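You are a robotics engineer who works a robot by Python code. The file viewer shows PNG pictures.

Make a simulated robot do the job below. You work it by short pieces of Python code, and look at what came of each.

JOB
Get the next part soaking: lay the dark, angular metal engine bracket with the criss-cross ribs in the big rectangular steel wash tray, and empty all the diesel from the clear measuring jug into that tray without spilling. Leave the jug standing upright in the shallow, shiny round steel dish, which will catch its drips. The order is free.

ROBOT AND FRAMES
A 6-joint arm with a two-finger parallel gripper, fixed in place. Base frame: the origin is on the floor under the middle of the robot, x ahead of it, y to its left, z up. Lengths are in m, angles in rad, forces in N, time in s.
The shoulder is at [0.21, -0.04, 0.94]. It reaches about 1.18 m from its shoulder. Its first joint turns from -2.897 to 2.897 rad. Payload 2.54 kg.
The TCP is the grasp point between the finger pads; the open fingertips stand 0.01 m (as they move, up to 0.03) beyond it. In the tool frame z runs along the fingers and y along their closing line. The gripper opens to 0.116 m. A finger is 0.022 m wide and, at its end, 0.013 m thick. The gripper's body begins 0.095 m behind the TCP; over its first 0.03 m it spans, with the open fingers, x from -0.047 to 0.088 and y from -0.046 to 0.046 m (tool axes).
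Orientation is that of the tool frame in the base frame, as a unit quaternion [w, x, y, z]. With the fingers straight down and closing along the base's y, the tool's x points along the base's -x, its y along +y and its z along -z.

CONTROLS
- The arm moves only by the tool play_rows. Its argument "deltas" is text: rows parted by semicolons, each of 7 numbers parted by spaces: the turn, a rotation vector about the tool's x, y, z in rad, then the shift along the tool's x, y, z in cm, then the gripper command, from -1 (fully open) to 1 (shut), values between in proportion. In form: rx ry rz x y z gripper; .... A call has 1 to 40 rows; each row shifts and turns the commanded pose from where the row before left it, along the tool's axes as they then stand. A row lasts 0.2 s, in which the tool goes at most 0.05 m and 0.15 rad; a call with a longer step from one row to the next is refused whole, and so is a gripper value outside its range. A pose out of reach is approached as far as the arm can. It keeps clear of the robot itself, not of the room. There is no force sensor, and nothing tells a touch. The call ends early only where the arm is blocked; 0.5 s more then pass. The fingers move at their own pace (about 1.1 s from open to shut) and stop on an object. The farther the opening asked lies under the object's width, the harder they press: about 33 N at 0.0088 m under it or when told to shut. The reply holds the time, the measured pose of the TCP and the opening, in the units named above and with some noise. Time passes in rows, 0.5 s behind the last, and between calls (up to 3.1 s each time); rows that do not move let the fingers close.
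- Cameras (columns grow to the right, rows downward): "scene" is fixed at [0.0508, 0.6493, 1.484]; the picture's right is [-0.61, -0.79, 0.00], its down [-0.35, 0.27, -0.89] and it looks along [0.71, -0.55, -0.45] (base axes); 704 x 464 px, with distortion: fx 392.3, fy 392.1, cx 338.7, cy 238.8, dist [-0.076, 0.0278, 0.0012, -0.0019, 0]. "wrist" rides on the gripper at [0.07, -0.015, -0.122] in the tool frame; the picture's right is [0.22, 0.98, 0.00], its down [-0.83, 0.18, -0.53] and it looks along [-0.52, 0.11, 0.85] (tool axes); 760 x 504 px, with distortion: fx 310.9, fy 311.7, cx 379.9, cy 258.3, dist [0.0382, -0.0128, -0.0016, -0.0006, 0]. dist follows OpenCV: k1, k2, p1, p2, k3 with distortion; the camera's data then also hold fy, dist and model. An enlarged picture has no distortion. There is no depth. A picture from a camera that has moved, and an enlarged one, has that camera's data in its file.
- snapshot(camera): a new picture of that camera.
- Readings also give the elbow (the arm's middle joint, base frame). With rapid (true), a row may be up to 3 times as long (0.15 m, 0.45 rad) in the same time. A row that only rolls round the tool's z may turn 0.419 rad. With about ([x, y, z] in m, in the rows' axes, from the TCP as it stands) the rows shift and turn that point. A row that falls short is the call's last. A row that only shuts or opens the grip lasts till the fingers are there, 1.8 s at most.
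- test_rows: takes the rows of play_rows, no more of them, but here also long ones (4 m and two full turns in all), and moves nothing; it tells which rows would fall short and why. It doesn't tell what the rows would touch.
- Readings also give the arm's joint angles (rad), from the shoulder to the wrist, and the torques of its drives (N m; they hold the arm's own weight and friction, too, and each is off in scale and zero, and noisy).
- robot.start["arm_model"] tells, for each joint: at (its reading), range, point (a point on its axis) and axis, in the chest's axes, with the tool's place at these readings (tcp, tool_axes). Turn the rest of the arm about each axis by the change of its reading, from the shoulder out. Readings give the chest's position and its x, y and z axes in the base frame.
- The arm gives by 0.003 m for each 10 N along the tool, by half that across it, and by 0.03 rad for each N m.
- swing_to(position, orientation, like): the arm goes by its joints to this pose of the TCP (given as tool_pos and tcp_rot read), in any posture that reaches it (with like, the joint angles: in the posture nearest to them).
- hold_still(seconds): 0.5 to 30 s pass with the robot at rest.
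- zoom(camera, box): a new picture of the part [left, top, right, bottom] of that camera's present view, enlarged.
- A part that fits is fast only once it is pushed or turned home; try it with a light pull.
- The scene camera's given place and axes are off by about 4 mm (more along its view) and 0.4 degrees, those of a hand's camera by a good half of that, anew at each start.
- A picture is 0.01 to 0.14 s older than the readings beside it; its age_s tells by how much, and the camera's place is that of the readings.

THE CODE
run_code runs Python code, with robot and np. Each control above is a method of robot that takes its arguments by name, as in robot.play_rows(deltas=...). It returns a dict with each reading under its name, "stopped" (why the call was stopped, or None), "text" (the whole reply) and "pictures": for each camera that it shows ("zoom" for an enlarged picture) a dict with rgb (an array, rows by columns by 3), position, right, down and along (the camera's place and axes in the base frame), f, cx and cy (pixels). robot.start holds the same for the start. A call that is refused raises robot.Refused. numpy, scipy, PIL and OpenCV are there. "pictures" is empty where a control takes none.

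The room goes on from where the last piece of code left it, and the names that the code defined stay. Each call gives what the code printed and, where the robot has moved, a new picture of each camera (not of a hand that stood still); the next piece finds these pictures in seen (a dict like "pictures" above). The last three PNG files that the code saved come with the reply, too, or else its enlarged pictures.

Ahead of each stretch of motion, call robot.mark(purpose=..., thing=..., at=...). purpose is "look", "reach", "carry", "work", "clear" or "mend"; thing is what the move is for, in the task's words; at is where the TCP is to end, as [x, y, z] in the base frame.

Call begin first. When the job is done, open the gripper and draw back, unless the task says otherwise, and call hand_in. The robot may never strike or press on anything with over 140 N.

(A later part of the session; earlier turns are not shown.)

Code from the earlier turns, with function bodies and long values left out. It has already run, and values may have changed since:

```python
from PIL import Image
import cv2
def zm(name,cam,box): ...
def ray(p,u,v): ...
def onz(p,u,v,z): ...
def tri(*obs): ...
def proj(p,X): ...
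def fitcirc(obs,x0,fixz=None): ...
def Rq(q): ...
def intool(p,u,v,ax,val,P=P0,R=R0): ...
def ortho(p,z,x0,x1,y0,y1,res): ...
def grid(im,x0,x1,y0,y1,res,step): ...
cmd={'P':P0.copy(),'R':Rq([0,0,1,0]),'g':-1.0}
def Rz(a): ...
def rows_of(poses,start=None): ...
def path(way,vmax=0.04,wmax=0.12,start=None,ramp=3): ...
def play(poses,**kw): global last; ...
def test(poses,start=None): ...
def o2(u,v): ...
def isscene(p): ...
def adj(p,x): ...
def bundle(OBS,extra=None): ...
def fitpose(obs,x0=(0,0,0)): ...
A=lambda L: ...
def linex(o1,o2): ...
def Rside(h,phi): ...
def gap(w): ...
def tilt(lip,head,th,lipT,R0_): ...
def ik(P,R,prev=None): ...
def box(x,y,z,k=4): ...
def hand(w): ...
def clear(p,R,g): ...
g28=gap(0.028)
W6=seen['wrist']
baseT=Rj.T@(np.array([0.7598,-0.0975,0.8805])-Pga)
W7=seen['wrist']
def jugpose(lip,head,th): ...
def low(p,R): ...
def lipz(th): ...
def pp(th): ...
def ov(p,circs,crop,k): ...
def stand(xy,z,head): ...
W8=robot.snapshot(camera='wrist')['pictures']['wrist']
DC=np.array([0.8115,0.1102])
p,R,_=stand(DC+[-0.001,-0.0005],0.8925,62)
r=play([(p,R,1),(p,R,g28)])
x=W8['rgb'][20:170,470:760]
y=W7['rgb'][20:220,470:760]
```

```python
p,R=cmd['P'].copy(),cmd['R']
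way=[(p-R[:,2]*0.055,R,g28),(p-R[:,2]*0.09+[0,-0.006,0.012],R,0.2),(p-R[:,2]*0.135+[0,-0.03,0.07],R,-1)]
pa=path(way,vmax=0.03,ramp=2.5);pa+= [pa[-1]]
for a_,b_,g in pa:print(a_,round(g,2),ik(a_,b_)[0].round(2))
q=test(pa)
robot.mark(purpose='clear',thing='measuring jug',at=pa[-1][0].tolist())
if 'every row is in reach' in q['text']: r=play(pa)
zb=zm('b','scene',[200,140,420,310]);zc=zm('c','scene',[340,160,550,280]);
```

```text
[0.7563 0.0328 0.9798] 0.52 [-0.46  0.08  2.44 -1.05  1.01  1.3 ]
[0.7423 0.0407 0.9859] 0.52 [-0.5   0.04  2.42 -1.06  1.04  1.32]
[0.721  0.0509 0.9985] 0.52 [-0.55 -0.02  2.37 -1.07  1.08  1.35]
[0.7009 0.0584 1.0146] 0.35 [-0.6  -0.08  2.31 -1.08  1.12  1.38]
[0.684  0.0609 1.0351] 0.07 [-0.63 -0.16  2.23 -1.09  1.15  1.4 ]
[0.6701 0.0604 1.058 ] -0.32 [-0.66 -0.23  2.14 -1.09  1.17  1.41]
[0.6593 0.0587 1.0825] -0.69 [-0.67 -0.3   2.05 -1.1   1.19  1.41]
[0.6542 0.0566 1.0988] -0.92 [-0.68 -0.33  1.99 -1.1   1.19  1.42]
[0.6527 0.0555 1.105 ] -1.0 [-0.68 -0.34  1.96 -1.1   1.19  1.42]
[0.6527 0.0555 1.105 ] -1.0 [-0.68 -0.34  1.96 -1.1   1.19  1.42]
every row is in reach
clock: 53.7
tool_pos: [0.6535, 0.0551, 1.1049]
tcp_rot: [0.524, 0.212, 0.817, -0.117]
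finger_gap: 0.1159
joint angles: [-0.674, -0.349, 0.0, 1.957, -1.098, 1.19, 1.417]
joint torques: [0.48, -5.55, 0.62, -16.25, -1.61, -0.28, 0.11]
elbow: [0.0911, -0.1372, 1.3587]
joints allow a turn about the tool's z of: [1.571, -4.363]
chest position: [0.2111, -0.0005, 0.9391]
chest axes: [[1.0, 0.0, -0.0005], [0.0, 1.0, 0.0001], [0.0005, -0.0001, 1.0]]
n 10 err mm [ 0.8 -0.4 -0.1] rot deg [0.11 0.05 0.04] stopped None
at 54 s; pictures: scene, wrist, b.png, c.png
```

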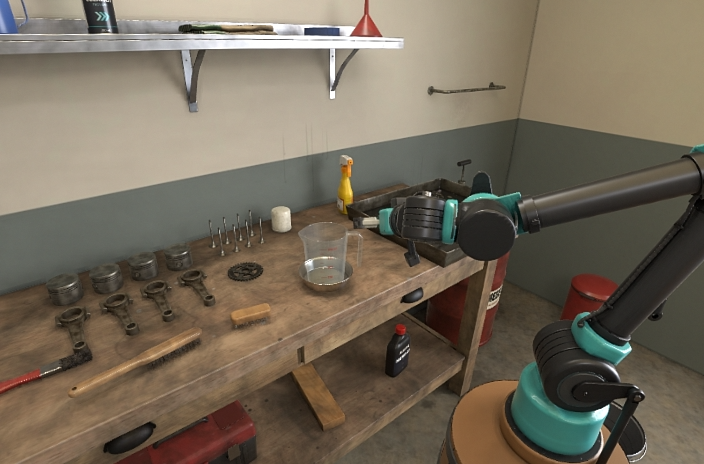

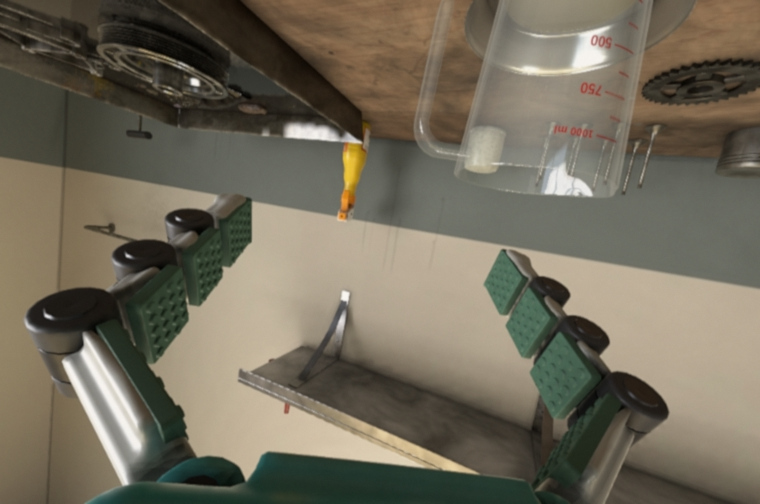

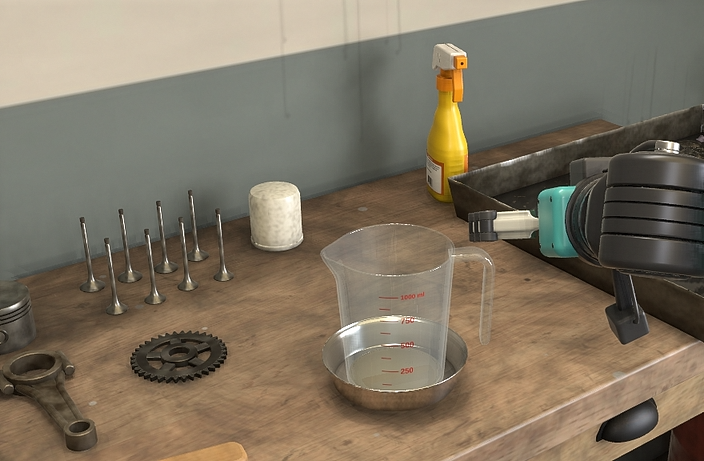

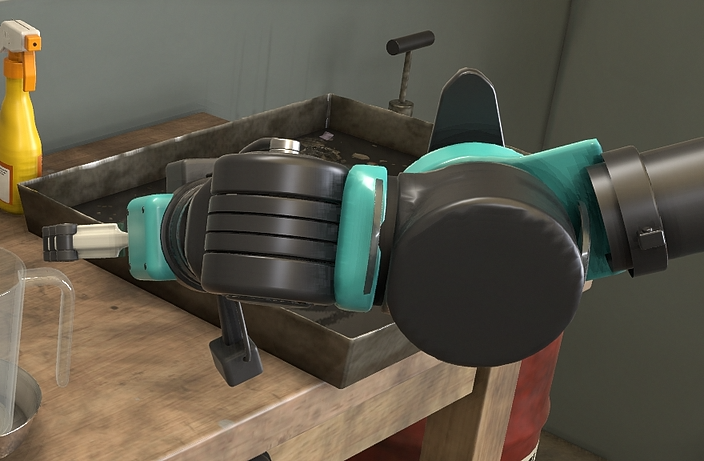

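Request:
hand_in()

```text
Handed in.
```

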